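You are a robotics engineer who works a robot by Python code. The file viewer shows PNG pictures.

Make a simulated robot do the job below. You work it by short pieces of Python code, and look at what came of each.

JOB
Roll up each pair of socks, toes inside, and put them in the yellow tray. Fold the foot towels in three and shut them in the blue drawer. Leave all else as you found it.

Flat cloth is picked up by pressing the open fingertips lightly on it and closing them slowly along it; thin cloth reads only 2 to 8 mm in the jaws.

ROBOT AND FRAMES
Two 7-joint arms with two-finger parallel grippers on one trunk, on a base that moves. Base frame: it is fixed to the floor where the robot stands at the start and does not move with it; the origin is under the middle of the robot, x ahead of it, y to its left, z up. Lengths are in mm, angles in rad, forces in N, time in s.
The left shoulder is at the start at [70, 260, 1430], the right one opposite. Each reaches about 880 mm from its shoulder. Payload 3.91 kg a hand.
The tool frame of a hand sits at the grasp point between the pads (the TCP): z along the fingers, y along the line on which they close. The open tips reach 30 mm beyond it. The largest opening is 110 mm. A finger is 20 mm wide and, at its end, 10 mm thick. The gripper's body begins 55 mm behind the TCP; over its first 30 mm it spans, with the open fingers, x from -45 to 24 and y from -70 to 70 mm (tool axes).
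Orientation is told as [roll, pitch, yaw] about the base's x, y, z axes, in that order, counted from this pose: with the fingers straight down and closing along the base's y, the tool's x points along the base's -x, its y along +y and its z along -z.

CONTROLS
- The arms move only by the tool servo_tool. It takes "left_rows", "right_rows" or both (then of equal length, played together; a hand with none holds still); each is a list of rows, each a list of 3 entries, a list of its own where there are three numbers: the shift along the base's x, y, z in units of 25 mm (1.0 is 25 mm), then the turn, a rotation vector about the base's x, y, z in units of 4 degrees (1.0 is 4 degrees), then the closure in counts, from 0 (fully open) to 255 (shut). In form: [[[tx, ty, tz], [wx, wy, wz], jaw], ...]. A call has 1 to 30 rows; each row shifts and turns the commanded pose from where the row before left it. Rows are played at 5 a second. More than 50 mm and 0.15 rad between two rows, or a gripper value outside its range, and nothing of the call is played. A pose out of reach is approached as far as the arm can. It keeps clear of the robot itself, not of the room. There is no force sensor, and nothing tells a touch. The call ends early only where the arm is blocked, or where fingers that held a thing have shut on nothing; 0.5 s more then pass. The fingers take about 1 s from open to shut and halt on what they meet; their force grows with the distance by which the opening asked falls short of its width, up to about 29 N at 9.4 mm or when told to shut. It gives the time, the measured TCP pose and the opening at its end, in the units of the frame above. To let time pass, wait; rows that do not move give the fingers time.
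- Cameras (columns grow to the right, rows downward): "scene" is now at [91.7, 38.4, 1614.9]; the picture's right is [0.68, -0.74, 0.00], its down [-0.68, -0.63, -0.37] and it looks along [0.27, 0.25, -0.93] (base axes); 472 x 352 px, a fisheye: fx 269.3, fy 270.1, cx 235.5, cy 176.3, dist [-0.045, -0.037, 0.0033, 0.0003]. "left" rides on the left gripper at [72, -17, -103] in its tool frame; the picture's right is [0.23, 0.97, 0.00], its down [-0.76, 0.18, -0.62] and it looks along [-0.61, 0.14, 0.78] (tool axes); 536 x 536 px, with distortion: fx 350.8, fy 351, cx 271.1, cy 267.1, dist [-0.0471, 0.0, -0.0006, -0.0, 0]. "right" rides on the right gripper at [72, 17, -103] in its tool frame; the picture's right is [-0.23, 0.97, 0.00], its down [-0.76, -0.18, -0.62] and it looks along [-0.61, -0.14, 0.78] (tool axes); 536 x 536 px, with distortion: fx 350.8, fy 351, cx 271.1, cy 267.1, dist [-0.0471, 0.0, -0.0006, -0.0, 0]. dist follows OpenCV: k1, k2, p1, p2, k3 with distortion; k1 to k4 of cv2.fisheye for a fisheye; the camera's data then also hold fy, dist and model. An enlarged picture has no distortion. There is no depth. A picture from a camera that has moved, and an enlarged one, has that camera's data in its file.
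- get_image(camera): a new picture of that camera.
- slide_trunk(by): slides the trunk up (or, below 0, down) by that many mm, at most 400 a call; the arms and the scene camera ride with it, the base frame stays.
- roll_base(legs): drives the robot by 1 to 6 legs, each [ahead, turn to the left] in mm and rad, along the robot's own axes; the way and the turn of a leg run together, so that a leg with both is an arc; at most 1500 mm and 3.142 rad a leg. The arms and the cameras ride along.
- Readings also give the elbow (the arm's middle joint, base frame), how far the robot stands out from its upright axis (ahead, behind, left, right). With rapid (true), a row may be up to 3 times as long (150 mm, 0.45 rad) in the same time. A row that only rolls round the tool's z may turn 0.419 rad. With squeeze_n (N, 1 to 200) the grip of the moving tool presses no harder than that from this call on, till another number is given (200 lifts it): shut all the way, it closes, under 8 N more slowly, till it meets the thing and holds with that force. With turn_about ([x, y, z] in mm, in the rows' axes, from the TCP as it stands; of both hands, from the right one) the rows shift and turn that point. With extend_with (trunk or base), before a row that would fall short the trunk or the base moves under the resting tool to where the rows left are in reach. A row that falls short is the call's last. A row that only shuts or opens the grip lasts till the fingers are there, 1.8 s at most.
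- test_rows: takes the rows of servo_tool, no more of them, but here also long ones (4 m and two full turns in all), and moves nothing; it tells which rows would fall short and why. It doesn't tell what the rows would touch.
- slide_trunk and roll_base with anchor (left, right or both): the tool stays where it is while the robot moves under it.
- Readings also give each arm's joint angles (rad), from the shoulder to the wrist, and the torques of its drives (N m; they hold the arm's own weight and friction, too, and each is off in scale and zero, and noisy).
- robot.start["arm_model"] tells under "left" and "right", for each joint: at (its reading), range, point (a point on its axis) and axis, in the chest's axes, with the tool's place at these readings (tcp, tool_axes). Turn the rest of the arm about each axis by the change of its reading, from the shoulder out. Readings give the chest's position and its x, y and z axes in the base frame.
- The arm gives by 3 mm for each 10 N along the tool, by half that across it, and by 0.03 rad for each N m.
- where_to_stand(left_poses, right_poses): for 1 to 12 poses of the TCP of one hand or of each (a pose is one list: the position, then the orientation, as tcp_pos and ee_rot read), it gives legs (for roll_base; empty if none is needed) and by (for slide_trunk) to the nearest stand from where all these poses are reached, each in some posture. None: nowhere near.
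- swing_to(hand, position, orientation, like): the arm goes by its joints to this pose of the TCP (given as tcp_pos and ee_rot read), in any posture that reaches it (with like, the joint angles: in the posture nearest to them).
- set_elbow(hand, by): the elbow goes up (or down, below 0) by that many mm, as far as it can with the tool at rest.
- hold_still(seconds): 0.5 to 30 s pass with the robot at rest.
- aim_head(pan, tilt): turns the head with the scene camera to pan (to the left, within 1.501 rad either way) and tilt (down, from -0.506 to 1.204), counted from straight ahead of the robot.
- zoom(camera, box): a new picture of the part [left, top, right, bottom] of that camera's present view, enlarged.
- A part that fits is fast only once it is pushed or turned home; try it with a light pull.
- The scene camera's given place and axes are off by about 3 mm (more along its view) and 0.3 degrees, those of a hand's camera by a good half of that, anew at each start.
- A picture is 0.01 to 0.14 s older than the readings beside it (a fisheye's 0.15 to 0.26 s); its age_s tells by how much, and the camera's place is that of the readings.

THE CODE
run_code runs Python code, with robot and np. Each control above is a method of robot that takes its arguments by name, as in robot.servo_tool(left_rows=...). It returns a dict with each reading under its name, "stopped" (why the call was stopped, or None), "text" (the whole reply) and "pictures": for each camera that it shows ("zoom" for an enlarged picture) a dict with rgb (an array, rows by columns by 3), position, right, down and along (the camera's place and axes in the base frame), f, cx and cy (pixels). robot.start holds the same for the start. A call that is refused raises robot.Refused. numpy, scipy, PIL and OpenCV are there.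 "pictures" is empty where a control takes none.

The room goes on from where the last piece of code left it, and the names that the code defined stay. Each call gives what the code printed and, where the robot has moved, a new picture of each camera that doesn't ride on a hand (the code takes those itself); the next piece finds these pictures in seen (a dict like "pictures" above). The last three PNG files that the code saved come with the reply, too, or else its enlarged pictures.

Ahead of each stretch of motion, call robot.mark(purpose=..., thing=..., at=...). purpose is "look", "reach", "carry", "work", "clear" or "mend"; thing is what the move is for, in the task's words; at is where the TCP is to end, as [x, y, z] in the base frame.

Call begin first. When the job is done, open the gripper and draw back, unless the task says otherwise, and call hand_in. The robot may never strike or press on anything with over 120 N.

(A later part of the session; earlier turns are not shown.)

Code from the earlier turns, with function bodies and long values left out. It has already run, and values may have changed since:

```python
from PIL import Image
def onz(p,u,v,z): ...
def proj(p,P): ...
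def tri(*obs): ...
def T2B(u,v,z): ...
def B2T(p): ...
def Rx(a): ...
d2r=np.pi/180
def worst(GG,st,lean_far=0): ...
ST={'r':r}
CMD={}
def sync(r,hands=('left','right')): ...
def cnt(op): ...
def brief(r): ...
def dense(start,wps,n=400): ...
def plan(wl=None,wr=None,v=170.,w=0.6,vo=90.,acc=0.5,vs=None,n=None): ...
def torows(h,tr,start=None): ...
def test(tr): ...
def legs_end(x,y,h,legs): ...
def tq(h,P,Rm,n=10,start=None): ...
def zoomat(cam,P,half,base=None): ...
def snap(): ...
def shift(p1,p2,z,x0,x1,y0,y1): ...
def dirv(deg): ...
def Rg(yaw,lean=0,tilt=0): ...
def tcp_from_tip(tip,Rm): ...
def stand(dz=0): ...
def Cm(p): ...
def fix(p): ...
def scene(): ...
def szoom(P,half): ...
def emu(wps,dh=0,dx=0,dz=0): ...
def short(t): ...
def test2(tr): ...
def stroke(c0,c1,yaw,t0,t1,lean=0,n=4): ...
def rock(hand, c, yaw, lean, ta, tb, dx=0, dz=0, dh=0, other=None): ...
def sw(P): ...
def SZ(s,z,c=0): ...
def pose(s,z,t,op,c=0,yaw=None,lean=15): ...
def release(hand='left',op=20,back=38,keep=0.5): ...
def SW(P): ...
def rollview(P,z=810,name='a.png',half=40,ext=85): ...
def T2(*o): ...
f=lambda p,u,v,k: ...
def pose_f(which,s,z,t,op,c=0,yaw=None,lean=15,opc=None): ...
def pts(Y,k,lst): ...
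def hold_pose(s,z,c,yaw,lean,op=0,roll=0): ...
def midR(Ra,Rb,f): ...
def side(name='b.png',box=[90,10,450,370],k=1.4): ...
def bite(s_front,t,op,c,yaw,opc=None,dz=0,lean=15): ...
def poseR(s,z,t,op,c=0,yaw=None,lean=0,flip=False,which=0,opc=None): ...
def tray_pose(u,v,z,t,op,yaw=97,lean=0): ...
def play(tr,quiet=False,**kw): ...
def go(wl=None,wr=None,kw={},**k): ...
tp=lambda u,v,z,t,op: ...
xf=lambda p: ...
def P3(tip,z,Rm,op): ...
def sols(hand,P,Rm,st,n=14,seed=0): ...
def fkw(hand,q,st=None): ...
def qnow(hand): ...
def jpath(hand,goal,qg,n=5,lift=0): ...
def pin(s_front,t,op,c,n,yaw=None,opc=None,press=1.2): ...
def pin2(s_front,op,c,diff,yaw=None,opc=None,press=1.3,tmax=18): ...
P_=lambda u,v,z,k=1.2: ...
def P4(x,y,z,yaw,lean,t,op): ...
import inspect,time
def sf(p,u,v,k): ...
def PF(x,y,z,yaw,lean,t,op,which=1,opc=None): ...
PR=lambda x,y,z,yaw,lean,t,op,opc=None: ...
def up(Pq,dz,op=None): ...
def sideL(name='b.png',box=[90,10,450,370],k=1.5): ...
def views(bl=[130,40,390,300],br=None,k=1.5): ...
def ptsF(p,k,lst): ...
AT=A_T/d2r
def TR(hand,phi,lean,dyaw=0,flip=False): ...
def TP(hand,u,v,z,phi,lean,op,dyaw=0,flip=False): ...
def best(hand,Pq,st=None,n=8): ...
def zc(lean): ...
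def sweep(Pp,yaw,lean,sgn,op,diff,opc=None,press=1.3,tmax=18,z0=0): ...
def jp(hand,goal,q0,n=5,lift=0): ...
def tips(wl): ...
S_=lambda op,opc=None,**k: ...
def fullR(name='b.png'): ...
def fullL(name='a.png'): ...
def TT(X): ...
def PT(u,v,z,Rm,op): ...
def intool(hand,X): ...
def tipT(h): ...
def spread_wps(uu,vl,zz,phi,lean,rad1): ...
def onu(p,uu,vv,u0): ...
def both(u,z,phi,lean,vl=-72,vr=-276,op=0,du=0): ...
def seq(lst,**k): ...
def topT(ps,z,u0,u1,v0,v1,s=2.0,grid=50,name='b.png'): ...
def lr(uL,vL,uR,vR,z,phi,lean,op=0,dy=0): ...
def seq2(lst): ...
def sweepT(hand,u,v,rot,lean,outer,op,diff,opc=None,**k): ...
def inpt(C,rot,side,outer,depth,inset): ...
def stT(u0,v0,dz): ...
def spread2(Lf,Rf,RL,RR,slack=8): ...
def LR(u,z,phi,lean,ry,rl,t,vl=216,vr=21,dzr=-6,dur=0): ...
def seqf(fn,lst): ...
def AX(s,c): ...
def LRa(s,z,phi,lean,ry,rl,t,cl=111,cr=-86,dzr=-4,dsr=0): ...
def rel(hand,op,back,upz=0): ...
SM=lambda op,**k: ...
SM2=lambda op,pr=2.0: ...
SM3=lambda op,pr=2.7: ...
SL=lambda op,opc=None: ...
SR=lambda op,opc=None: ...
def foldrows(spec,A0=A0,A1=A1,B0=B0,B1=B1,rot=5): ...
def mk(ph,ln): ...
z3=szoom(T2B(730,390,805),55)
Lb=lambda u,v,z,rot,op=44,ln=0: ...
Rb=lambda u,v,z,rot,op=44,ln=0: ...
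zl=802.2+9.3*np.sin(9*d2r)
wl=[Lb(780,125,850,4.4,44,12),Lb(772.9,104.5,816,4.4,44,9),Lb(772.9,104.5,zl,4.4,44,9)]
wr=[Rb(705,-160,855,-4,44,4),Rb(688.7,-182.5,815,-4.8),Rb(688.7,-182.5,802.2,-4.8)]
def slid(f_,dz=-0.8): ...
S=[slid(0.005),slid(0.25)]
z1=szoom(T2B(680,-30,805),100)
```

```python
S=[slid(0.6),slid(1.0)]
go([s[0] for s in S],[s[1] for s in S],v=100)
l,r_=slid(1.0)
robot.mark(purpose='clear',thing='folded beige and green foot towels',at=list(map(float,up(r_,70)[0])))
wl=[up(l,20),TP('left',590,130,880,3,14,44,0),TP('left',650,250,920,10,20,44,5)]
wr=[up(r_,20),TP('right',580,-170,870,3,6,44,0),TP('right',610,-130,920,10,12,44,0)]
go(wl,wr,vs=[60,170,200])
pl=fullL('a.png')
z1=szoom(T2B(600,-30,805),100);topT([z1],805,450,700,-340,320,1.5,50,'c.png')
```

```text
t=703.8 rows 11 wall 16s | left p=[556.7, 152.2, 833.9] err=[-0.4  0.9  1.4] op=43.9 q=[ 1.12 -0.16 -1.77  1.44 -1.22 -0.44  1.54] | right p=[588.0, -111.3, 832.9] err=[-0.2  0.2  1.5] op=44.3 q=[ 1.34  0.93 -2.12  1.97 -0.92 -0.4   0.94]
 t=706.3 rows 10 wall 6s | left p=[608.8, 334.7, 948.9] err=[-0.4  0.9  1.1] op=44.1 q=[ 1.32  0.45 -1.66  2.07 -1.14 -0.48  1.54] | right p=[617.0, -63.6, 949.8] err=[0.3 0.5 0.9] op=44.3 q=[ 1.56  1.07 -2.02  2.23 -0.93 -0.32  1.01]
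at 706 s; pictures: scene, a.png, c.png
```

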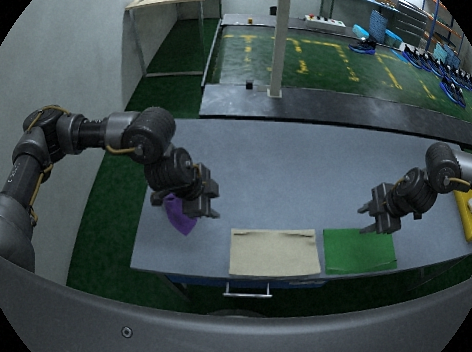

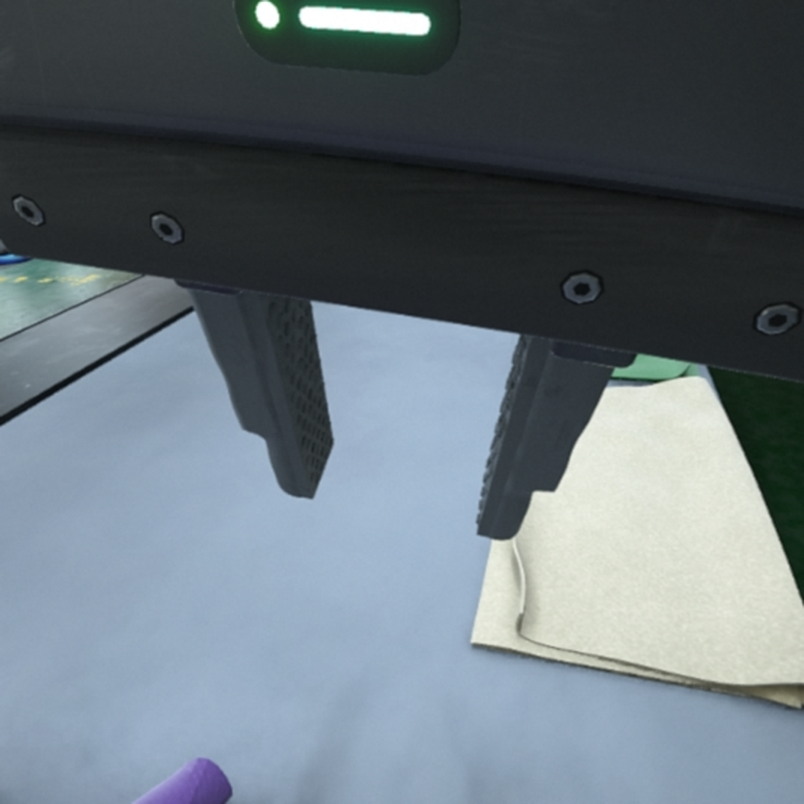

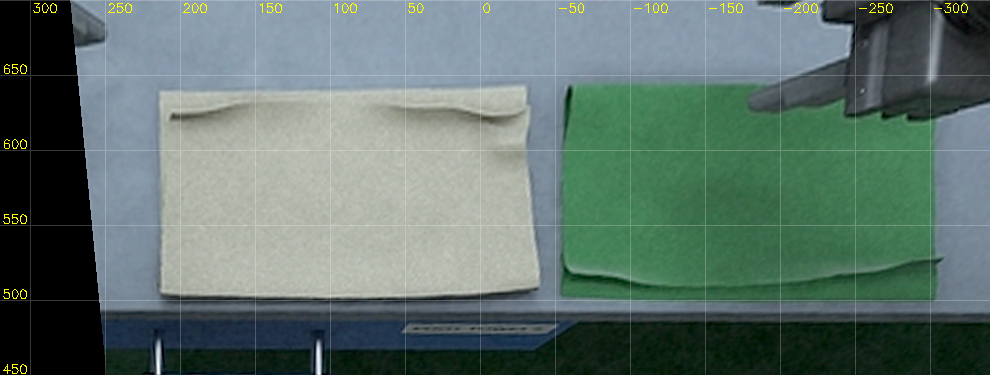

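```python
pr=fullR('a.png')
print(proj(pr,np.array([T2B(740,370,815),T2B(608,343,802),T2B(850,350,810)])))
def enh(rgb,g=0.55): return np.clip(255*(rgb/255.)**g*1.15,0,255).astype(np.uint8)
im=enh(z3['rgb']);W=im.shape[1]
Image.fromarray(im).crop((int(W*.38),int(W*.12),int(W*.82),int(W*.58))).resize((1000,1045),Image.LANCZOS).save('b.png')
```

```text
[[272.37 382.56]
 [346.46 371.99]
 [212.46 373.32]]
at 706 s; pictures: a.png, b.png
```

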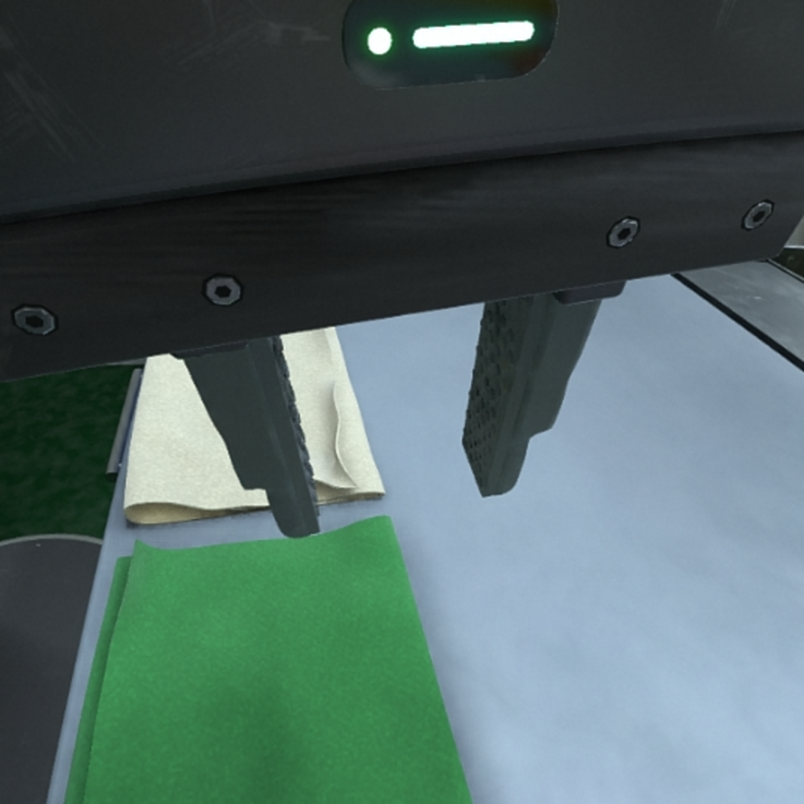

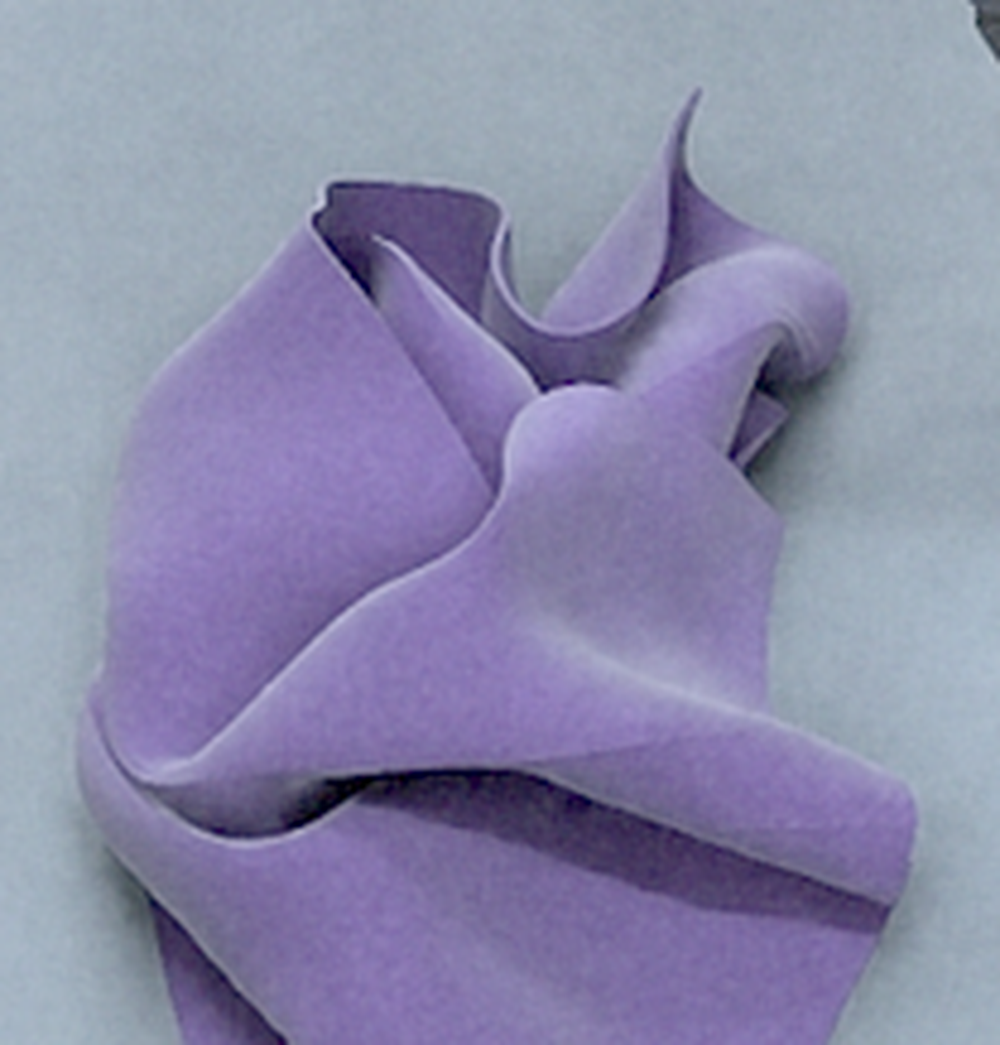

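```python
robot.mark(purpose='reach',thing='purple foot towel (flat corner)',at=list(map(float,T2B(630,348,832))))
go([TP('left',660,310,915,14,14,44,10),TP('left',665,365,890,16,10,44,14)],None,v=170)
pl=robot.get_image(camera='left')['pictures']['left']
Image.fromarray(enh(pl['rgb'][::-1,::-1],0.8)).resize((1072,1072),Image.LANCZOS).save('a.png')
```

```text
t=708.0 rows 6 wall 2s | left p=[607.7, 443.4, 918.3] err=[-0.2  0.7 -0.1] op=44.1 q=[ 1.32  0.58 -1.76  2.1  -1.24 -0.65  1.66]
at 708 s; pictures: scene, a.png
```

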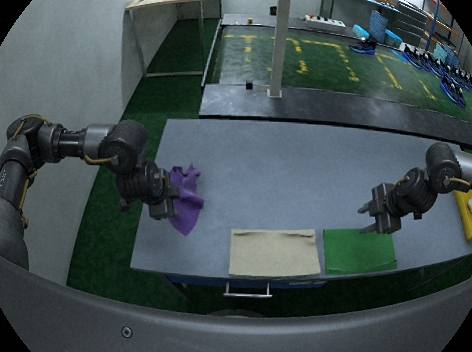

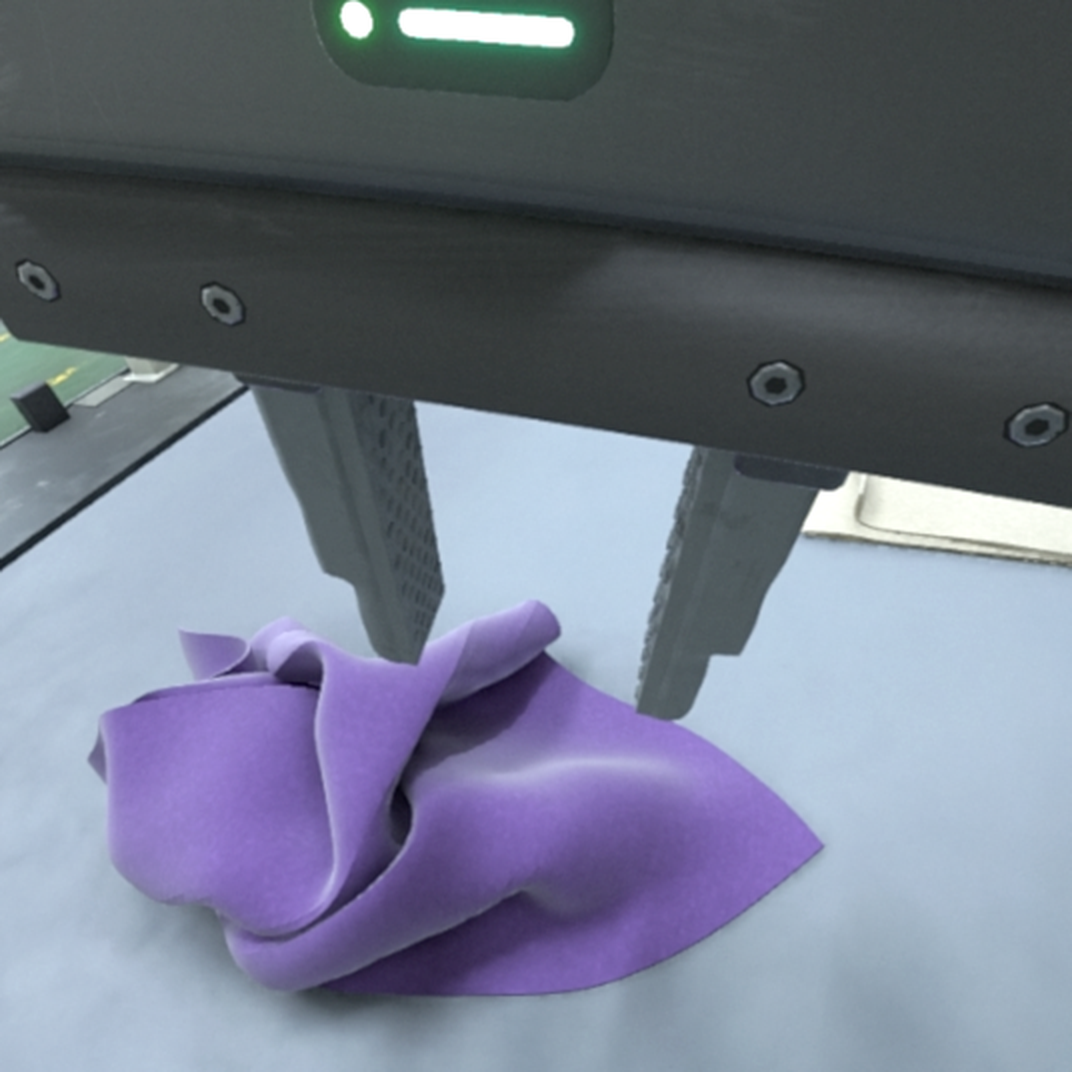

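```python
def pipeline(vc=355,E2=800):
    o=E2-898
    L=[(895+o,1255,45,10),(895+o,1225,43,10),(860+o,1192,40,12),(788+o,1130,35,15),(688+o,1035,28,18),(590+o,930,22,21),(620+o,880,5,21),(690+o,850,-12,21),(743+o,815,-24,21)]
    return seq2([(u,vc+101,u,vc-101,z,ph,ln,0,0) for u,z,ph,ln in L])
def farfold(vc=355,E2=800):
    L=[(E2-36,850,0,10),(E2-36,802,0,10),(E2-90,870,5,14),(E2-180,870,15,18),(E2-245,815,22,20)]
    return seq2([(u,vc+101,u,vc-101,z,ph,ln,0,0) for u,z,ph,ln in L])
def tst(wl,wr,dh=0,dx=0,dz=0):
    o=[]
    for h,w_ in(('left',wl),('right',wr)):
        if w_ is None: continue
        w2=emu(w_,dh,dx,dz)
        try: o.append(h+':'+test2(plan(*((w2,None) if h=='left' else (None,w2))))[:90])
        except Exception as e: o.append(h+':EX '+str(e)[:60])
    return o
for dh,dx,dz in [(0,0,0),(0,0,60),(0,0,120),(0.2,0,0),(0.2,0,60),(0.2,0,120),(0.3,20,60)]:
    print(dh,dx,dz,tst(*pipeline(),dh,dx,dz))
print()
for dh,dx,dz in [(0,0,0),(0,0,-40),(0.2,0,0),(0.2,20,0),(0.3,20,0),(0.3,20,60)]:
    print(dh,dx,dz,tst(*farfold(),dh,dx,dz))
```

```text
0 0 0 ['left:row 16, 17, 18, 19, 20, 21, 22 (row 16: joint 3, 4 at its end (1 is at the shoulder); shor', 'right:OK']
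0 0 60 ['left:row 15, 16, 17, 18 (row 15: joint 3, 4 at its end (1 is at the shoulder); short by 32.0 mm', 'right:OK']
0 0 120 ['left:OK', 'right:OK']
0.2 0 0 ['left:row 19, 20 (row 19: joint 3, 4 at its end (1 is at the shoulder); short by 36.0 mm and 0.0', 'right:row 19, 20 (row 19: joint 2, 4, 7 at its end (1 is at the shoulder); short by 17.0 mm and ']
0.2 0 60 ['left:OK', 'right:row 18 (row 18: joint 2, 5, 7 at its end (1 is at the shoulder); short by 35.0 mm and 0.01']
0.2 0 120 ['left:OK', 'right:OK']
0.3 20 60 ['left:OK', "right:row 15, 16, 17, 18, 19, 20 (row 15: the arm would meet the robot's body; short by 27.0 mm "]

0 0 0 ['left:OK', 'right:OK']
0 0 -40 ['left:OK', 'right:OK']
0.2 0 0 ['left:OK', 'right:OK']
0.2 20 0 ['left:OK', 'right:OK']
0.3 20 0 ['left:OK', 'right:OK']
0.3 20 60 ['left:OK', 'right:OK']
at 708 s; pictures: scene
```

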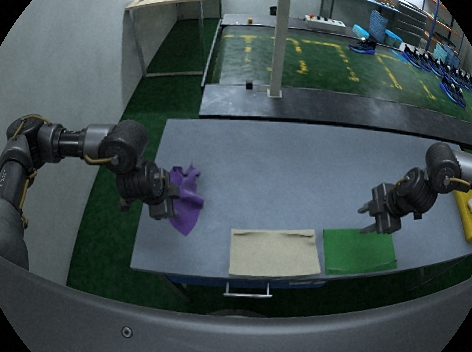

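```python
for (u,v) in [(823,846),(760,783),(700,735),(750,905),(660,962)]:
    print(np.round(B2T(onz(*sf(pl,u,v,2),801.5)),1))
A=B2T(onz(*sf(pl,823,846,2),801.5))[:2]
rotp=52
PL=inpt(A,rotp,1,-1,36,19)
k=dict(press=1.1,tmax=6)
SL=lambda op,opc=None: sweepT('left',PL[0],PL[1],rotp,10,-1,op,0.3,opc,**k)
print(PL)
robot.mark(purpose='reach',thing='purple foot towel (flat corner)',at=list(map(float,SL(44)[0])))
go([up(SL(44),32),up(SL(44),6),SL(44)],None,vs=[120,70,18])
pl=sideL('a.png')
```

```text
[607.1 343.4 801.5]
[627.5 329.7 801.5]
[649.3 318.7 801.5]
[621.4 365.8 801.5]
[638.7 387.8 801.5]
[644.23 360.08]
 t=710.7 rows 12 wall 6s | left p=[581.0, 417.8, 832.4] err=[-0.4  0.6  1.9] op=44.1 q=[ 1.17  0.5  -1.82  1.89 -1.1  -0.59  2.19]
at 711 s; pictures: scene, a.png
```

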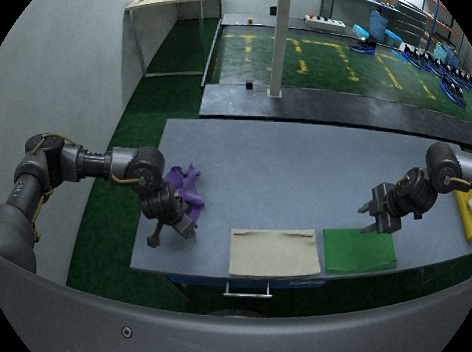

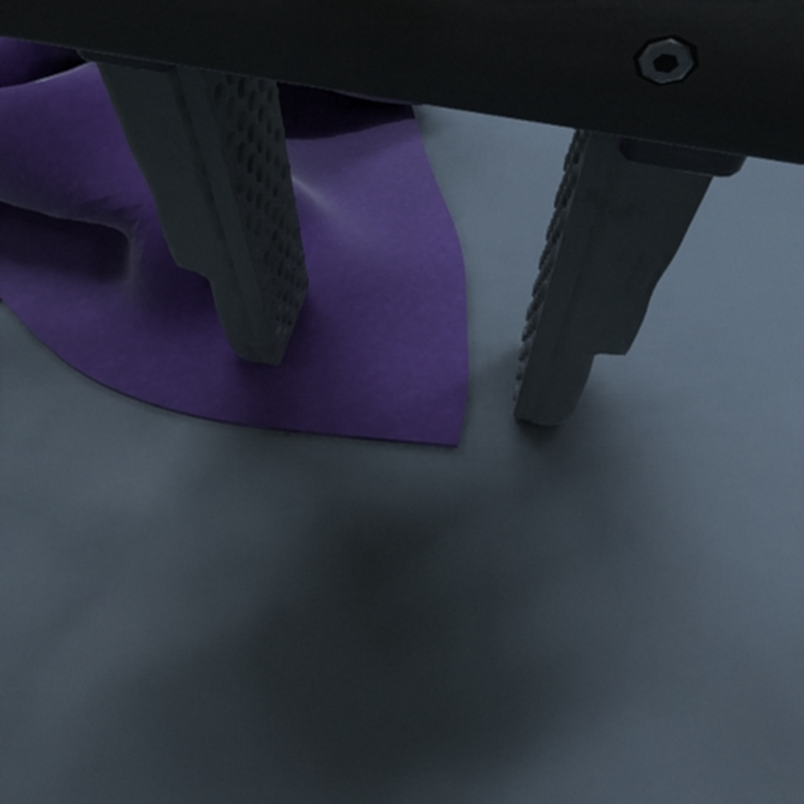

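```python
robot.mark(purpose='work',thing='purple foot towel (pinch the corner)',at=list(map(float,SL(4,0)[0])))
go([SL(34),SL(24),SL(16),SL(9),SL(4,0)],None,v=40,vo=22)
pl=sideL('a.png')
```

```text
t=718.2 rows 13 wall 31s | left p=[590.8, 433.3, 832.7] err=[-0.7 -0.5  2.1] op=2.9 q=[ 1.18  0.53 -1.81  1.87 -1.08 -0.57  2.13]
at 718 s; pictures: scene, a.png
```

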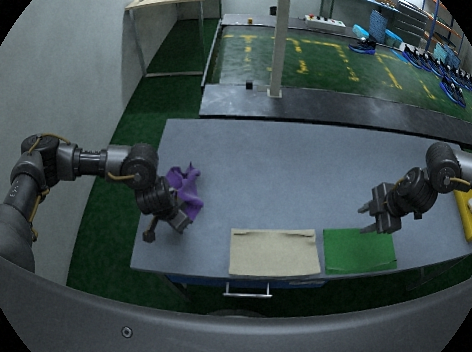

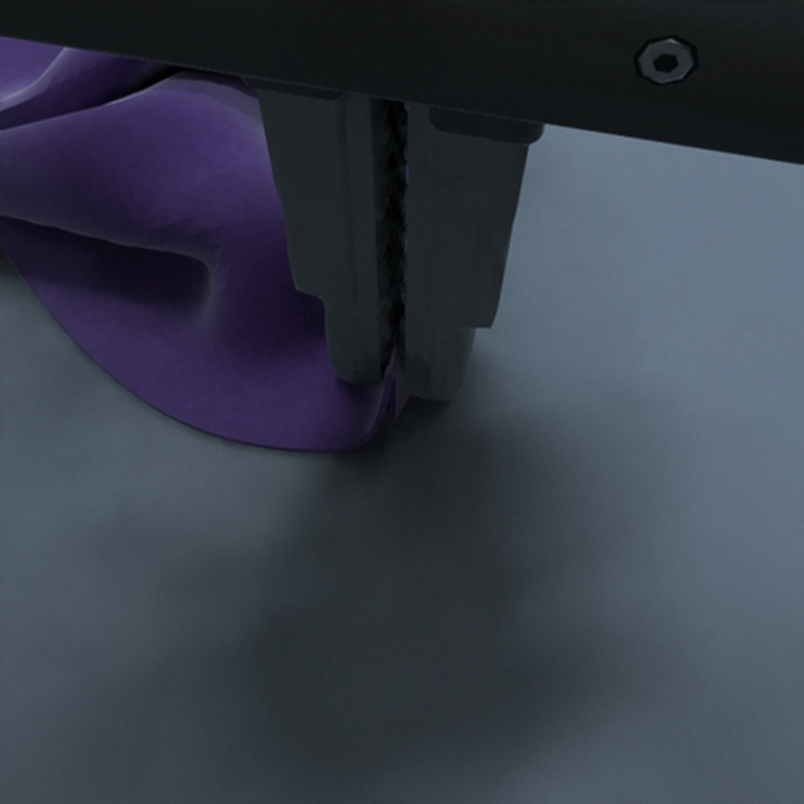

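```python
wl=[TP('left',648,362,850,3,11,0,48),TP('left',700,372,980,22,16,0,28),TP('left',775,375,1155,45,22,0,5)]
Rs_=Rg(68+AT,62)
wr=[TP('right',615,-110,925,10,18,42,3),PT(650,-10,935,Rg(80+AT,40,-5),38),PT(690,130,940,Rs_,34)]
robot.mark(purpose='work',thing='purple foot towel (lift it so it hangs out)',at=list(map(float,wl[-1][0]+[0,0,120])))
go(wl,wr,vs=[90,190,190])
r=robot.slide_trunk(by=120);ST['r']=r;sync(r);CMD['left'][2]=0
print(r['left_opening'],tipT('left'),tipT('right'),CMD['left'][2],CMD['right'][2])
pr=robot.get_image(camera='right')['pictures']['right'];Image.fromarray(enh(pr['rgb'],0.8)).resize((804,804),Image.LANCZOS).save('a.png')
z1=szoom(T2B(775,375,1040),75);Image.fromarray(enh(z1['rgb'],0.7)).resize((900,900),Image.LANCZOS).save('b.png')
```

```text
t=722.0 rows 15 wall 15s | left p=[704.0, 471.6, 1175.5] err=[0.1 1.  0.8] op=2.7 q=[ 1.85  0.83 -1.74  2.27 -0.99 -0.54  1.25] | right p=[662.7, 184.6, 954.3] err=[-0.2 -0.2  0.2] op=35.5 q=[ 1.09  0.78 -1.78  1.97 -0.06 -0.18  1.07]
2.7 [ 775.66  375.99 1274.8 ] [ 690.    130.48 1059.46] 0 34.0
at 725 s; pictures: scene, a.png, b.png
```

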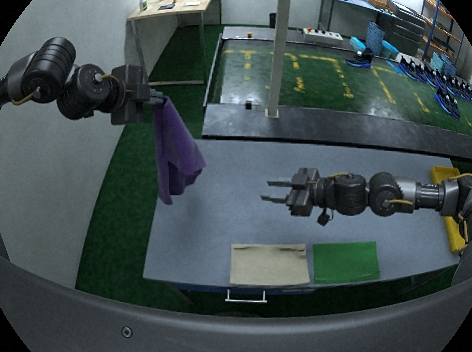

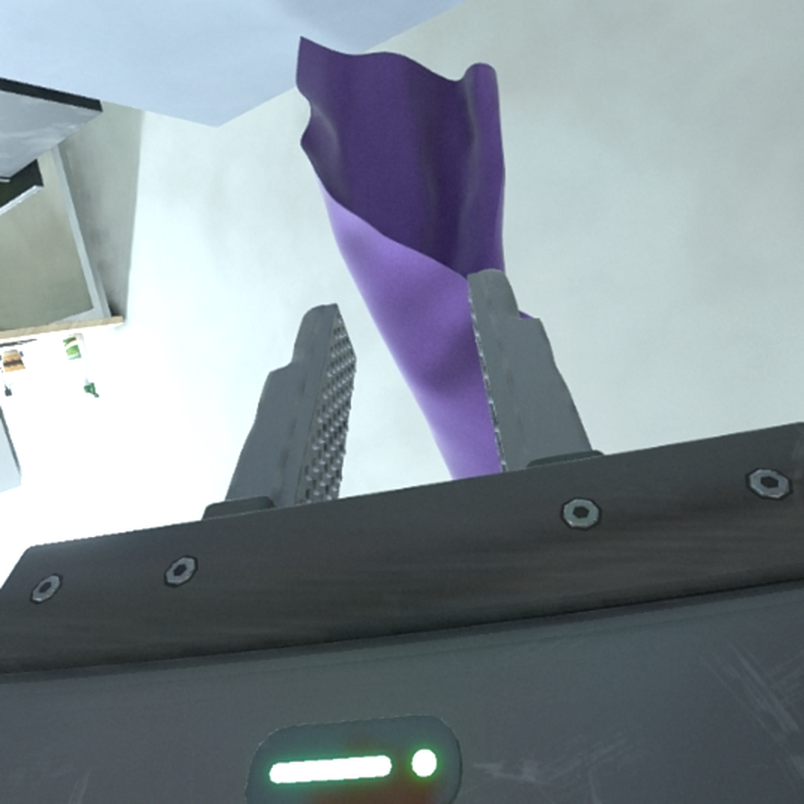

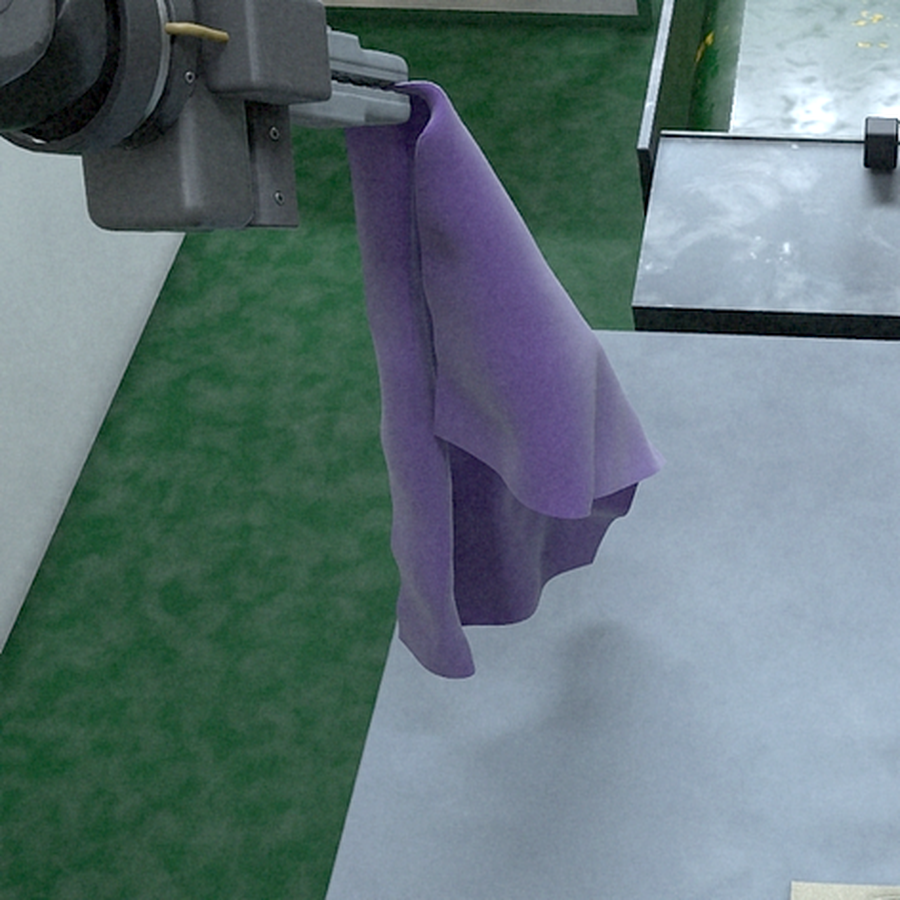

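```python
kz=900/z1['rgb'].shape[1]
for nm,a,b in [('B',(435,435),(533,318)),('bottom',(593,562),(301,37)),('edge',(660,465),(303,146))]:
    X,e=tri(f(z1,*a,kz),f(pr,*b,1.5));print(nm,np.round(B2T(X),1),e)
z2=szoom(T2B(775,375,1040),75);Image.fromarray(enh(z2['rgb'],0.7)).resize((900,900),Image.LANCZOS).save('b.png')
pr2=robot.get_image(camera='right')['pictures']['right'];Image.fromarray(enh(pr2['rgb'][::-1,::-1],0.8)).resize((804,804),Image.LANCZOS).save('a.png')
pl=robot.get_image(camera='left')['pictures']['left'];Image.fromarray(enh(pl['rgb'][::-1,::-1],0.8)).resize((804,804),Image.LANCZOS).save('c.png')
```

```text
B [ 737.7  393.7 1089.8] [10.6, 10.6]
bottom [852.3 358.6 837.8] [6.4, 6.4]
edge [847.  307.3 938. ] [5.4, 5.4]
at 728 s; pictures: b.png, a.png, c.png
```

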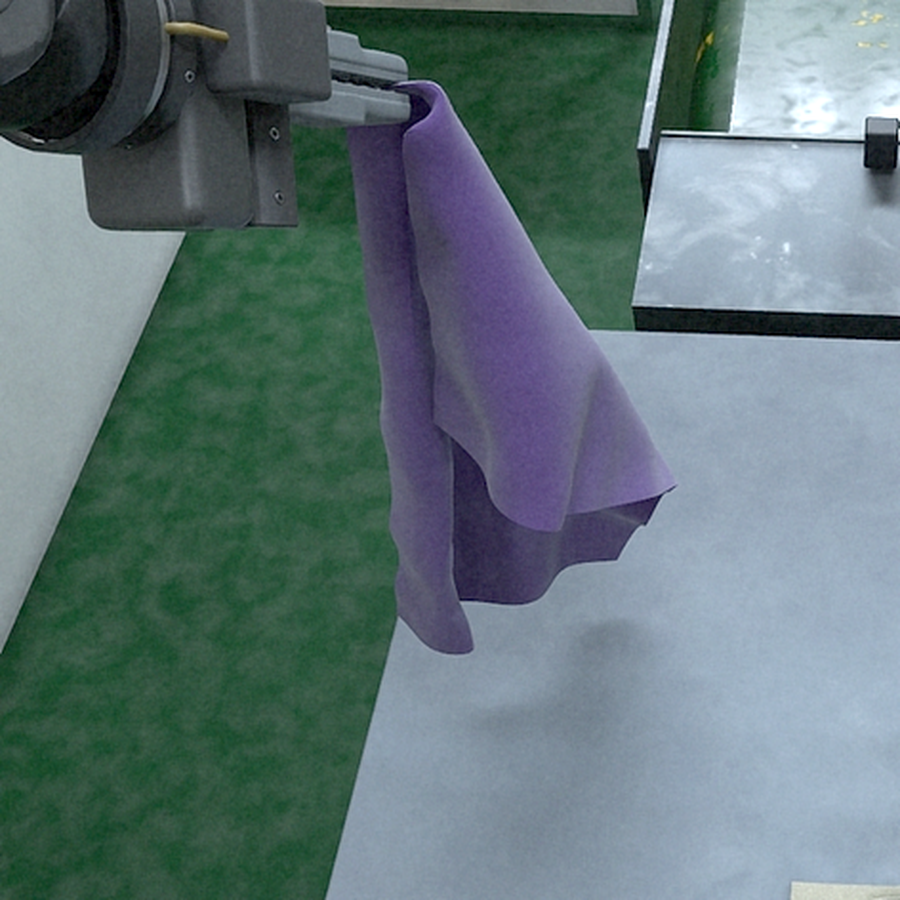

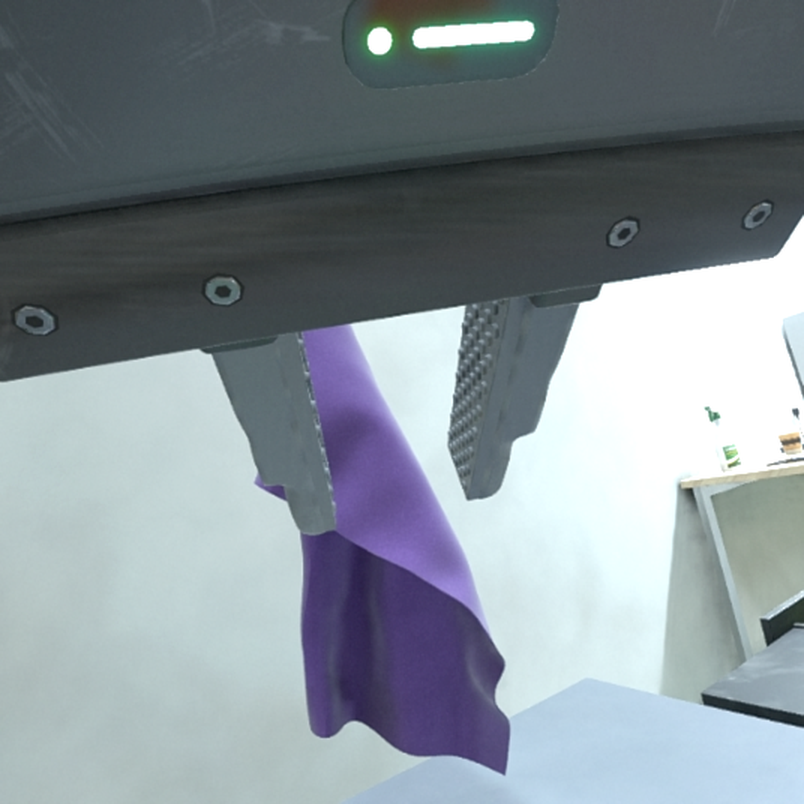

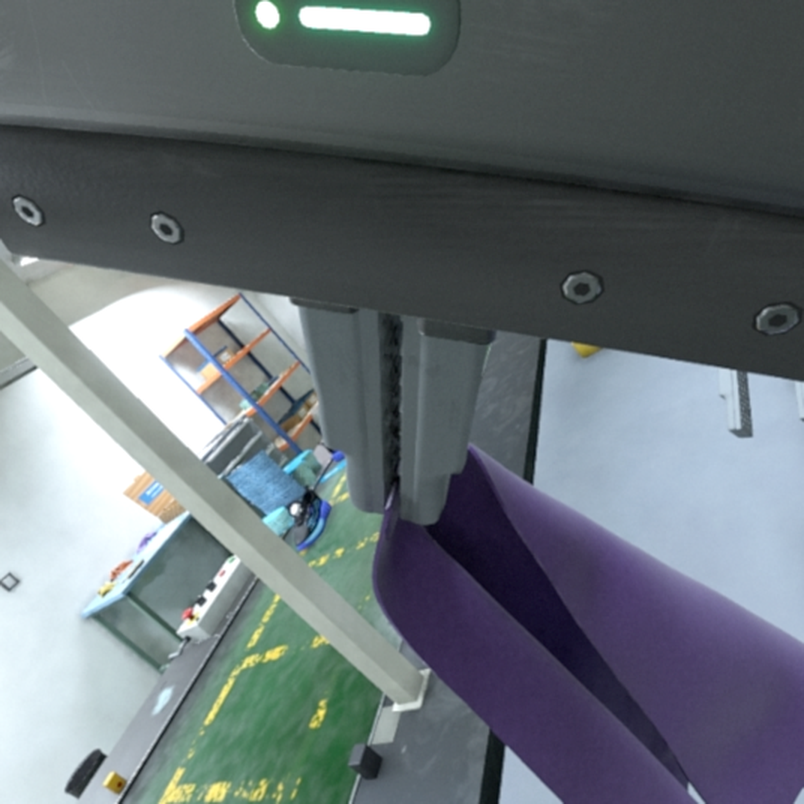

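```python
X,e=tri(f(z2,435,423,kz),sf(pr2,254,483,1.5));print('B',np.round(B2T(X),1),e)
def matchcurve(pa,ptsa,ka,pb,ptsb,kb,fa=f,fb=sf):
    # for each point in a, the best match along the polyline in b
    ptsb=np.array(ptsb,float);t=np.linspace(0,len(ptsb)-1,200)
    C=np.c_[np.interp(t,np.arange(len(ptsb)),ptsb[:,0]),np.interp(t,np.arange(len(ptsb)),ptsb[:,1])]
    for a in ptsa:
        R_=[tri(fa(pa,*a,ka),fb(pb,*c,kb)) for c in C];i=int(np.argmin([r_[1][0] for r_ in R_]))
        print(a,np.round(C[i]),np.round(B2T(R_[i][0]),1),R_[i][1])
matchcurve(z2,[(435,423),(462,447),(485,472),(497,505),(530,524),(560,530),(620,503),(676,487)],kz,pr2,[(254,483),(286,499),(336,530),(370,553),(420,576),(468,607),(490,645),(505,662)],1.5)
for rt,ph,ln in [(50,45,22),(70,40,28),(85,35,35),(100,30,40)]:
    w_=[TP('left',770,385,1260,(45+ph)/2,(22+ln)/2,0,(5+rt)/2),TP('left',765,395,1225,ph,ln,0,rt)]
    print(rt,test2(plan(w_,None))[:100],np.round(w_[-1][1][:,2],2))
```

```text
B [ 731.   392.1 1097.7] [17.0, 17.0]
(435, 423) [382. 558.] [ 825.1  426.5 1006.8] [0.0, 0.0]
(462, 447) [358. 545.] [ 793.9  401.1 1025.5] [0.0, 0.0]
(485, 472) [322. 521.] [ 758.6  377.2 1050.4] [0.1, 0.1]
(497, 505) [270. 491.] [ 717.9  358.4 1078.5] [0.0, 0.0]
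(530, 524) [254. 483.] [ 703.2  339.  1084.3] [0.1, 0.1]
(560, 530) [260. 486.] [ 702.8  325.  1081. ] [0.0, 0.0]
(620, 503) [361. 547.] [ 755.7  308.3 1031.4] [0.0, 0.0]
(676, 487) [442. 590.] [793.8 285.3 995.9] [0.0, 0.0]
50 OK [ 0.67  0.34 -0.66]
70 row 11 (row 11: joint 5, 7 at its end (1 is at the shoulder); short by 5.0 mm and 0.07 rad; the last [ 0.59  0.44 -0.68]
85 row 11, 12, 13 (row 11: joint 5, 7 at its end (1 is at the shoulder); short by 7.0 mm and 0.122 rad; [ 0.56  0.49 -0.67]
100 row 11, 12, 13, 14, 15 (row 11: joint 5, 7 at its end (1 is at the shoulder); short by 5.0 mm and 0. [ 0.51  0.55 -0.66]
at 729 s; pictures: scene
```

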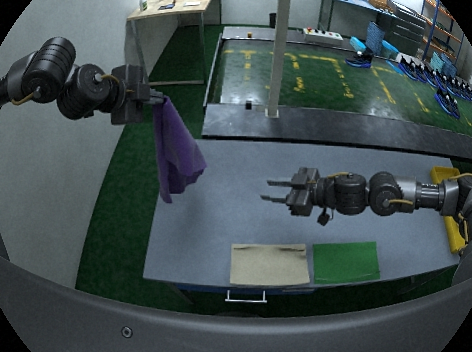

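```python
matchcurve(z2,[(404,150),(412,240),(428,310),(434,370),(435,420)],kz,pl,[(470,447),(500,510),(560,610),(630,705),(690,783),(720,830),(760,890)],1.5)
for v_ in (300,380):
  for rt,ph,ln in [(30,40,0),(50,40,0),(65,40,0),(30,40,-20),(50,40,-20),(10,40,-35),(30,30,-35),(60,20,20),(75,15,25),(90,10,30)]:
    w_=[TP('left',772,(375+v_)/2,1260,(45+ph)/2,(22+ln)/2,0,(5+rt)/2),TP('left',770,v_,1225,ph,ln,0,rt)]
    print(v_,rt,ph,ln,test2(plan(w_,None))[:100],np.round(w_[-1][1][:,2],2))
```

```text
(404, 150) [480. 468.] [ 754.8  367.6 1264.9] [0.0, 0.0]
(412, 240) [564. 615.] [ 759.5  377.6 1212.6] [0.2, 0.2]
(428, 310) [633. 709.] [ 761.   381.  1168.2] [0.2, 0.2]
(434, 370) [695. 791.] [ 760.2  387.1 1127.7] [0.0, 0.0]
(435, 420) [744. 866.] [ 760.5  395.1 1089.6] [0.0, 0.0]
300 30 40 0 OK [ 0.51  0.38 -0.77]
300 50 40 0 OK [ 0.35  0.54 -0.77]
300 65 40 0 OK [ 0.2   0.61 -0.77]
300 30 40 -20 OK [ 0.28  0.64 -0.72]
300 50 40 -20 row 14 (row 14: joint 2, 5 at its end (1 is at the shoulder); short by 7.0 mm and 0.07 rad; no clear [ 0.05  0.69 -0.72]
300 10 40 -35 row 11 (row 11: the arm would meet the robot's body; short by 9.0 mm and 0.07 rad; no clear posture  [ 0.34  0.7  -0.63]
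300 30 30 -35 row 12, 13 (row 12: the arm would meet the robot's body; short by 6.0 mm and 0.052 rad; no clear pos [-0.02  0.7  -0.71]
300 60 20 20 OK [ 0.44  0.16 -0.88]
300 75 15 25 OK [ 0.45  0.17 -0.88]
300 90 10 30 row 13, 14, 15 (row 13: joint 5, 7 at its end (1 is at the shoulder); short by 6.0 mm and 0.087 rad; [ 0.48  0.21 -0.85]
380 30 40 0 OK [ 0.51  0.38 -0.77]
380 50 40 0 OK [ 0.35  0.54 -0.77]
380 65 40 0 OK [ 0.2   0.61 -0.77]
380 30 40 -20 OK [ 0.28  0.64 -0.72]
380 50 40 -20 OK [ 0.05  0.69 -0.72]
380 10 40 -35 OK [ 0.34  0.7  -0.63]
380 30 30 -35 OK [-0.02  0.7  -0.71]
380 60 20 20 OK [ 0.44  0.16 -0.88]
380 75 15 25 OK [ 0.45  0.17 -0.88]
380 90 10 30 row 14, 15 (row 14: joint 5, 7 at its end (1 is at the shoulder); short by 5.0 mm and 0.105 rad; ano [ 0.48  0.21 -0.85]
at 729 s; pictures: scene
```

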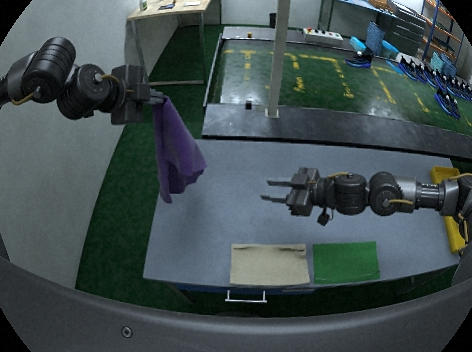

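```python
w_=[TP('left',772,378,1275,38,-5,0,18),TP('left',770,385,1268,30,-32,0,32),TP('left',770,385,1235,30,-32,0,32)]
tr=plan(w_,None,vs=[100,100,45],w=0.5);print(test2(tr))
robot.mark(purpose='work',thing='purple foot towel (turn it so the second corner is free)',at=list(map(float,w_[-1][0])))
go(w_,None,vs=[100,100,45],w=0.5)
def look3(P,half=75):
    z=szoom(P,half);pr=robot.get_image(camera='right')['pictures']['right'];pl=robot.get_image(camera='left')['pictures']['left']
    Image.fromarray(enh(z['rgb'],0.7)).resize((900,900),Image.LANCZOS).save('b.png')
    Image.fromarray(enh(pr['rgb'][::-1,::-1],0.8)).resize((804,804),Image.LANCZOS).save('a.png')
    Image.fromarray(enh(pl['rgb'][::-1,::-1],0.8)).resize((804,804),Image.LANCZOS).save('c.png')
    return z,pr,pl
z1,pr,pl=look3(T2B(770,380,1020))
```

```text
OK
 t=733.2 rows 20 wall 19s | left p=[718.6, 452.9, 1257.5] err=[-0.8  0.3  0.5] op=2.7 q=[ 2.08 -0.26 -2.51  1.43 -1.4   0.5   2.03]
at 733 s; pictures: scene, b.png, a.png, c.png
```

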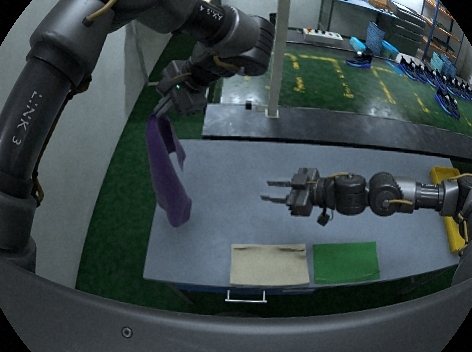

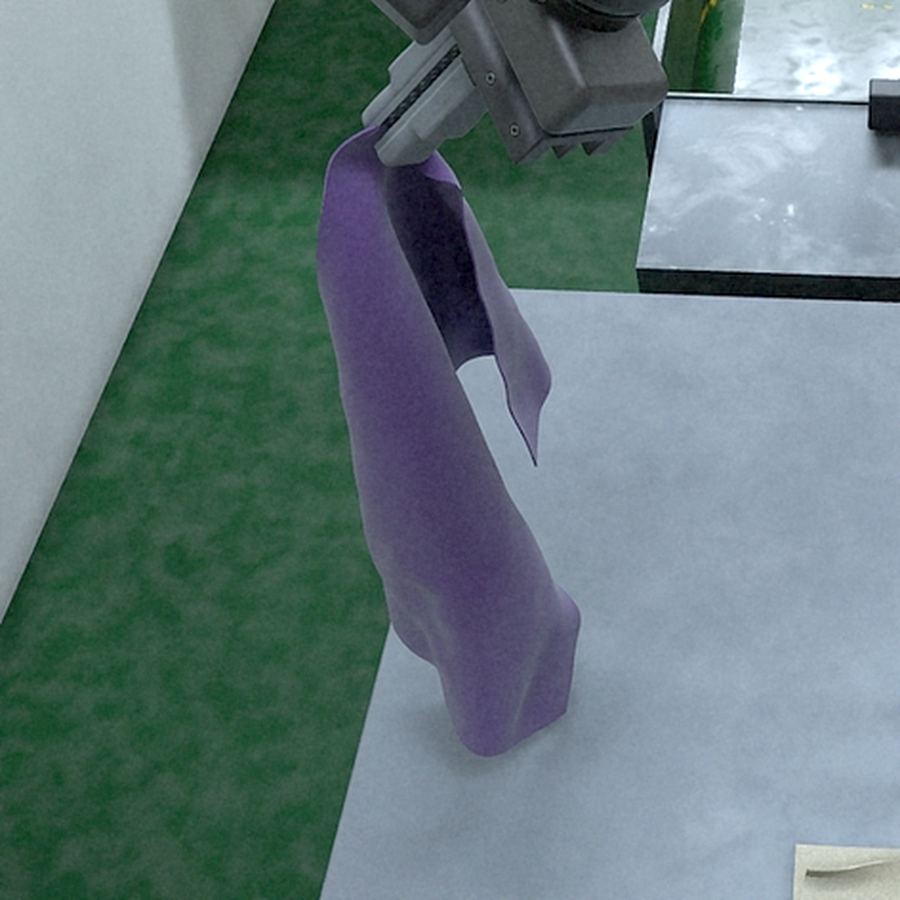

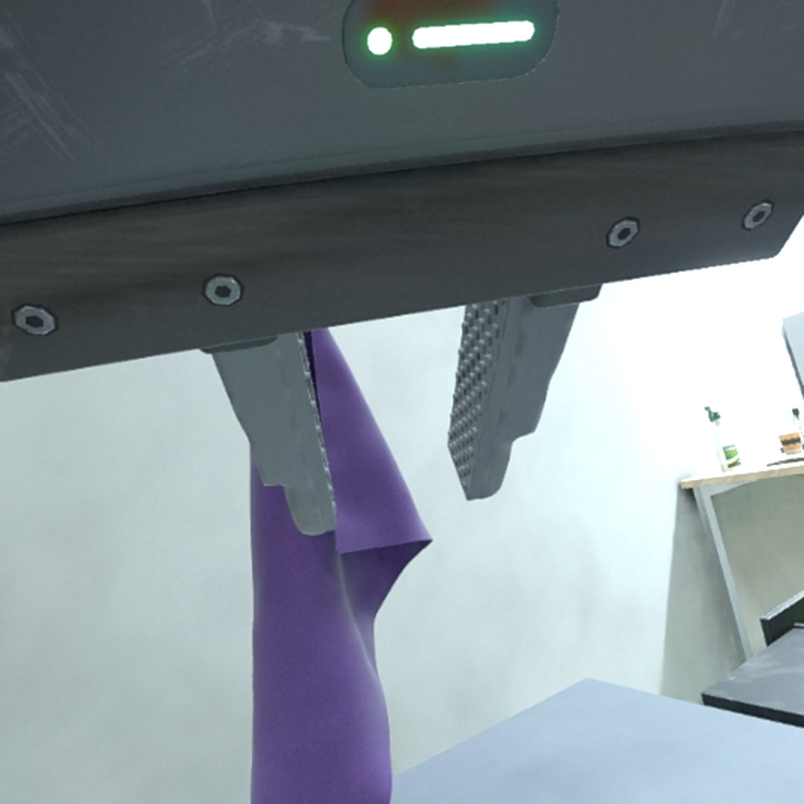

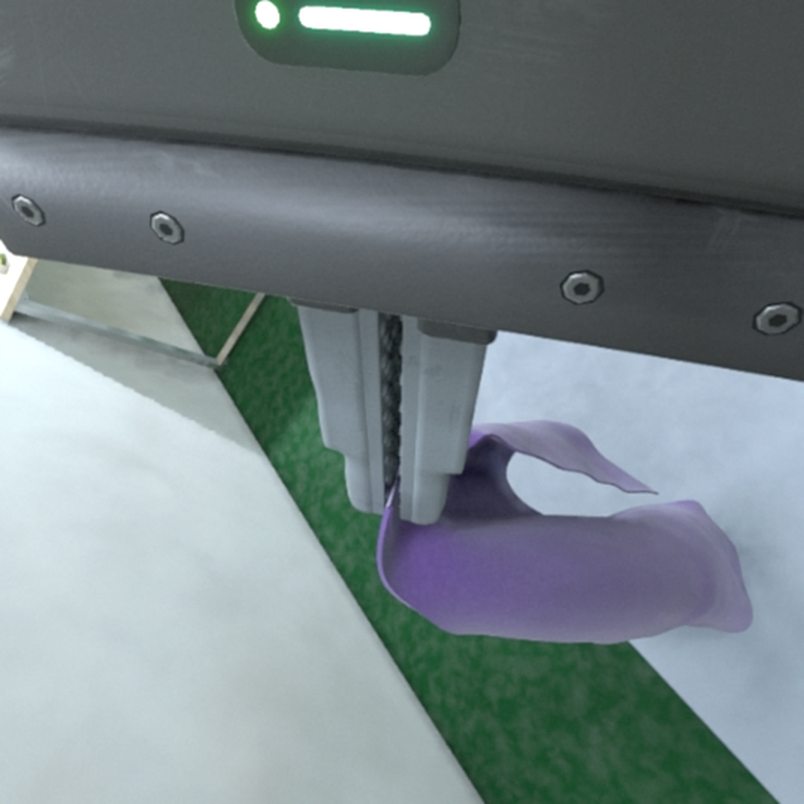

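```python
kz=900/z1['rgb'].shape[1]
X,e=tri(f(z1,536,466,kz),sf(pr,339,553,1.5),sf(pl,658,493,1.5));print('B',np.round(B2T(X),1),e)
time.sleep(2.0)
z1,pr,pl=look3(T2B(770,380,1020))
```

```text
B [ 756.9  355.2 1026.9] [1.1, 1.7, 1.3]
at 736 s; pictures: b.png, a.png, c.png
```

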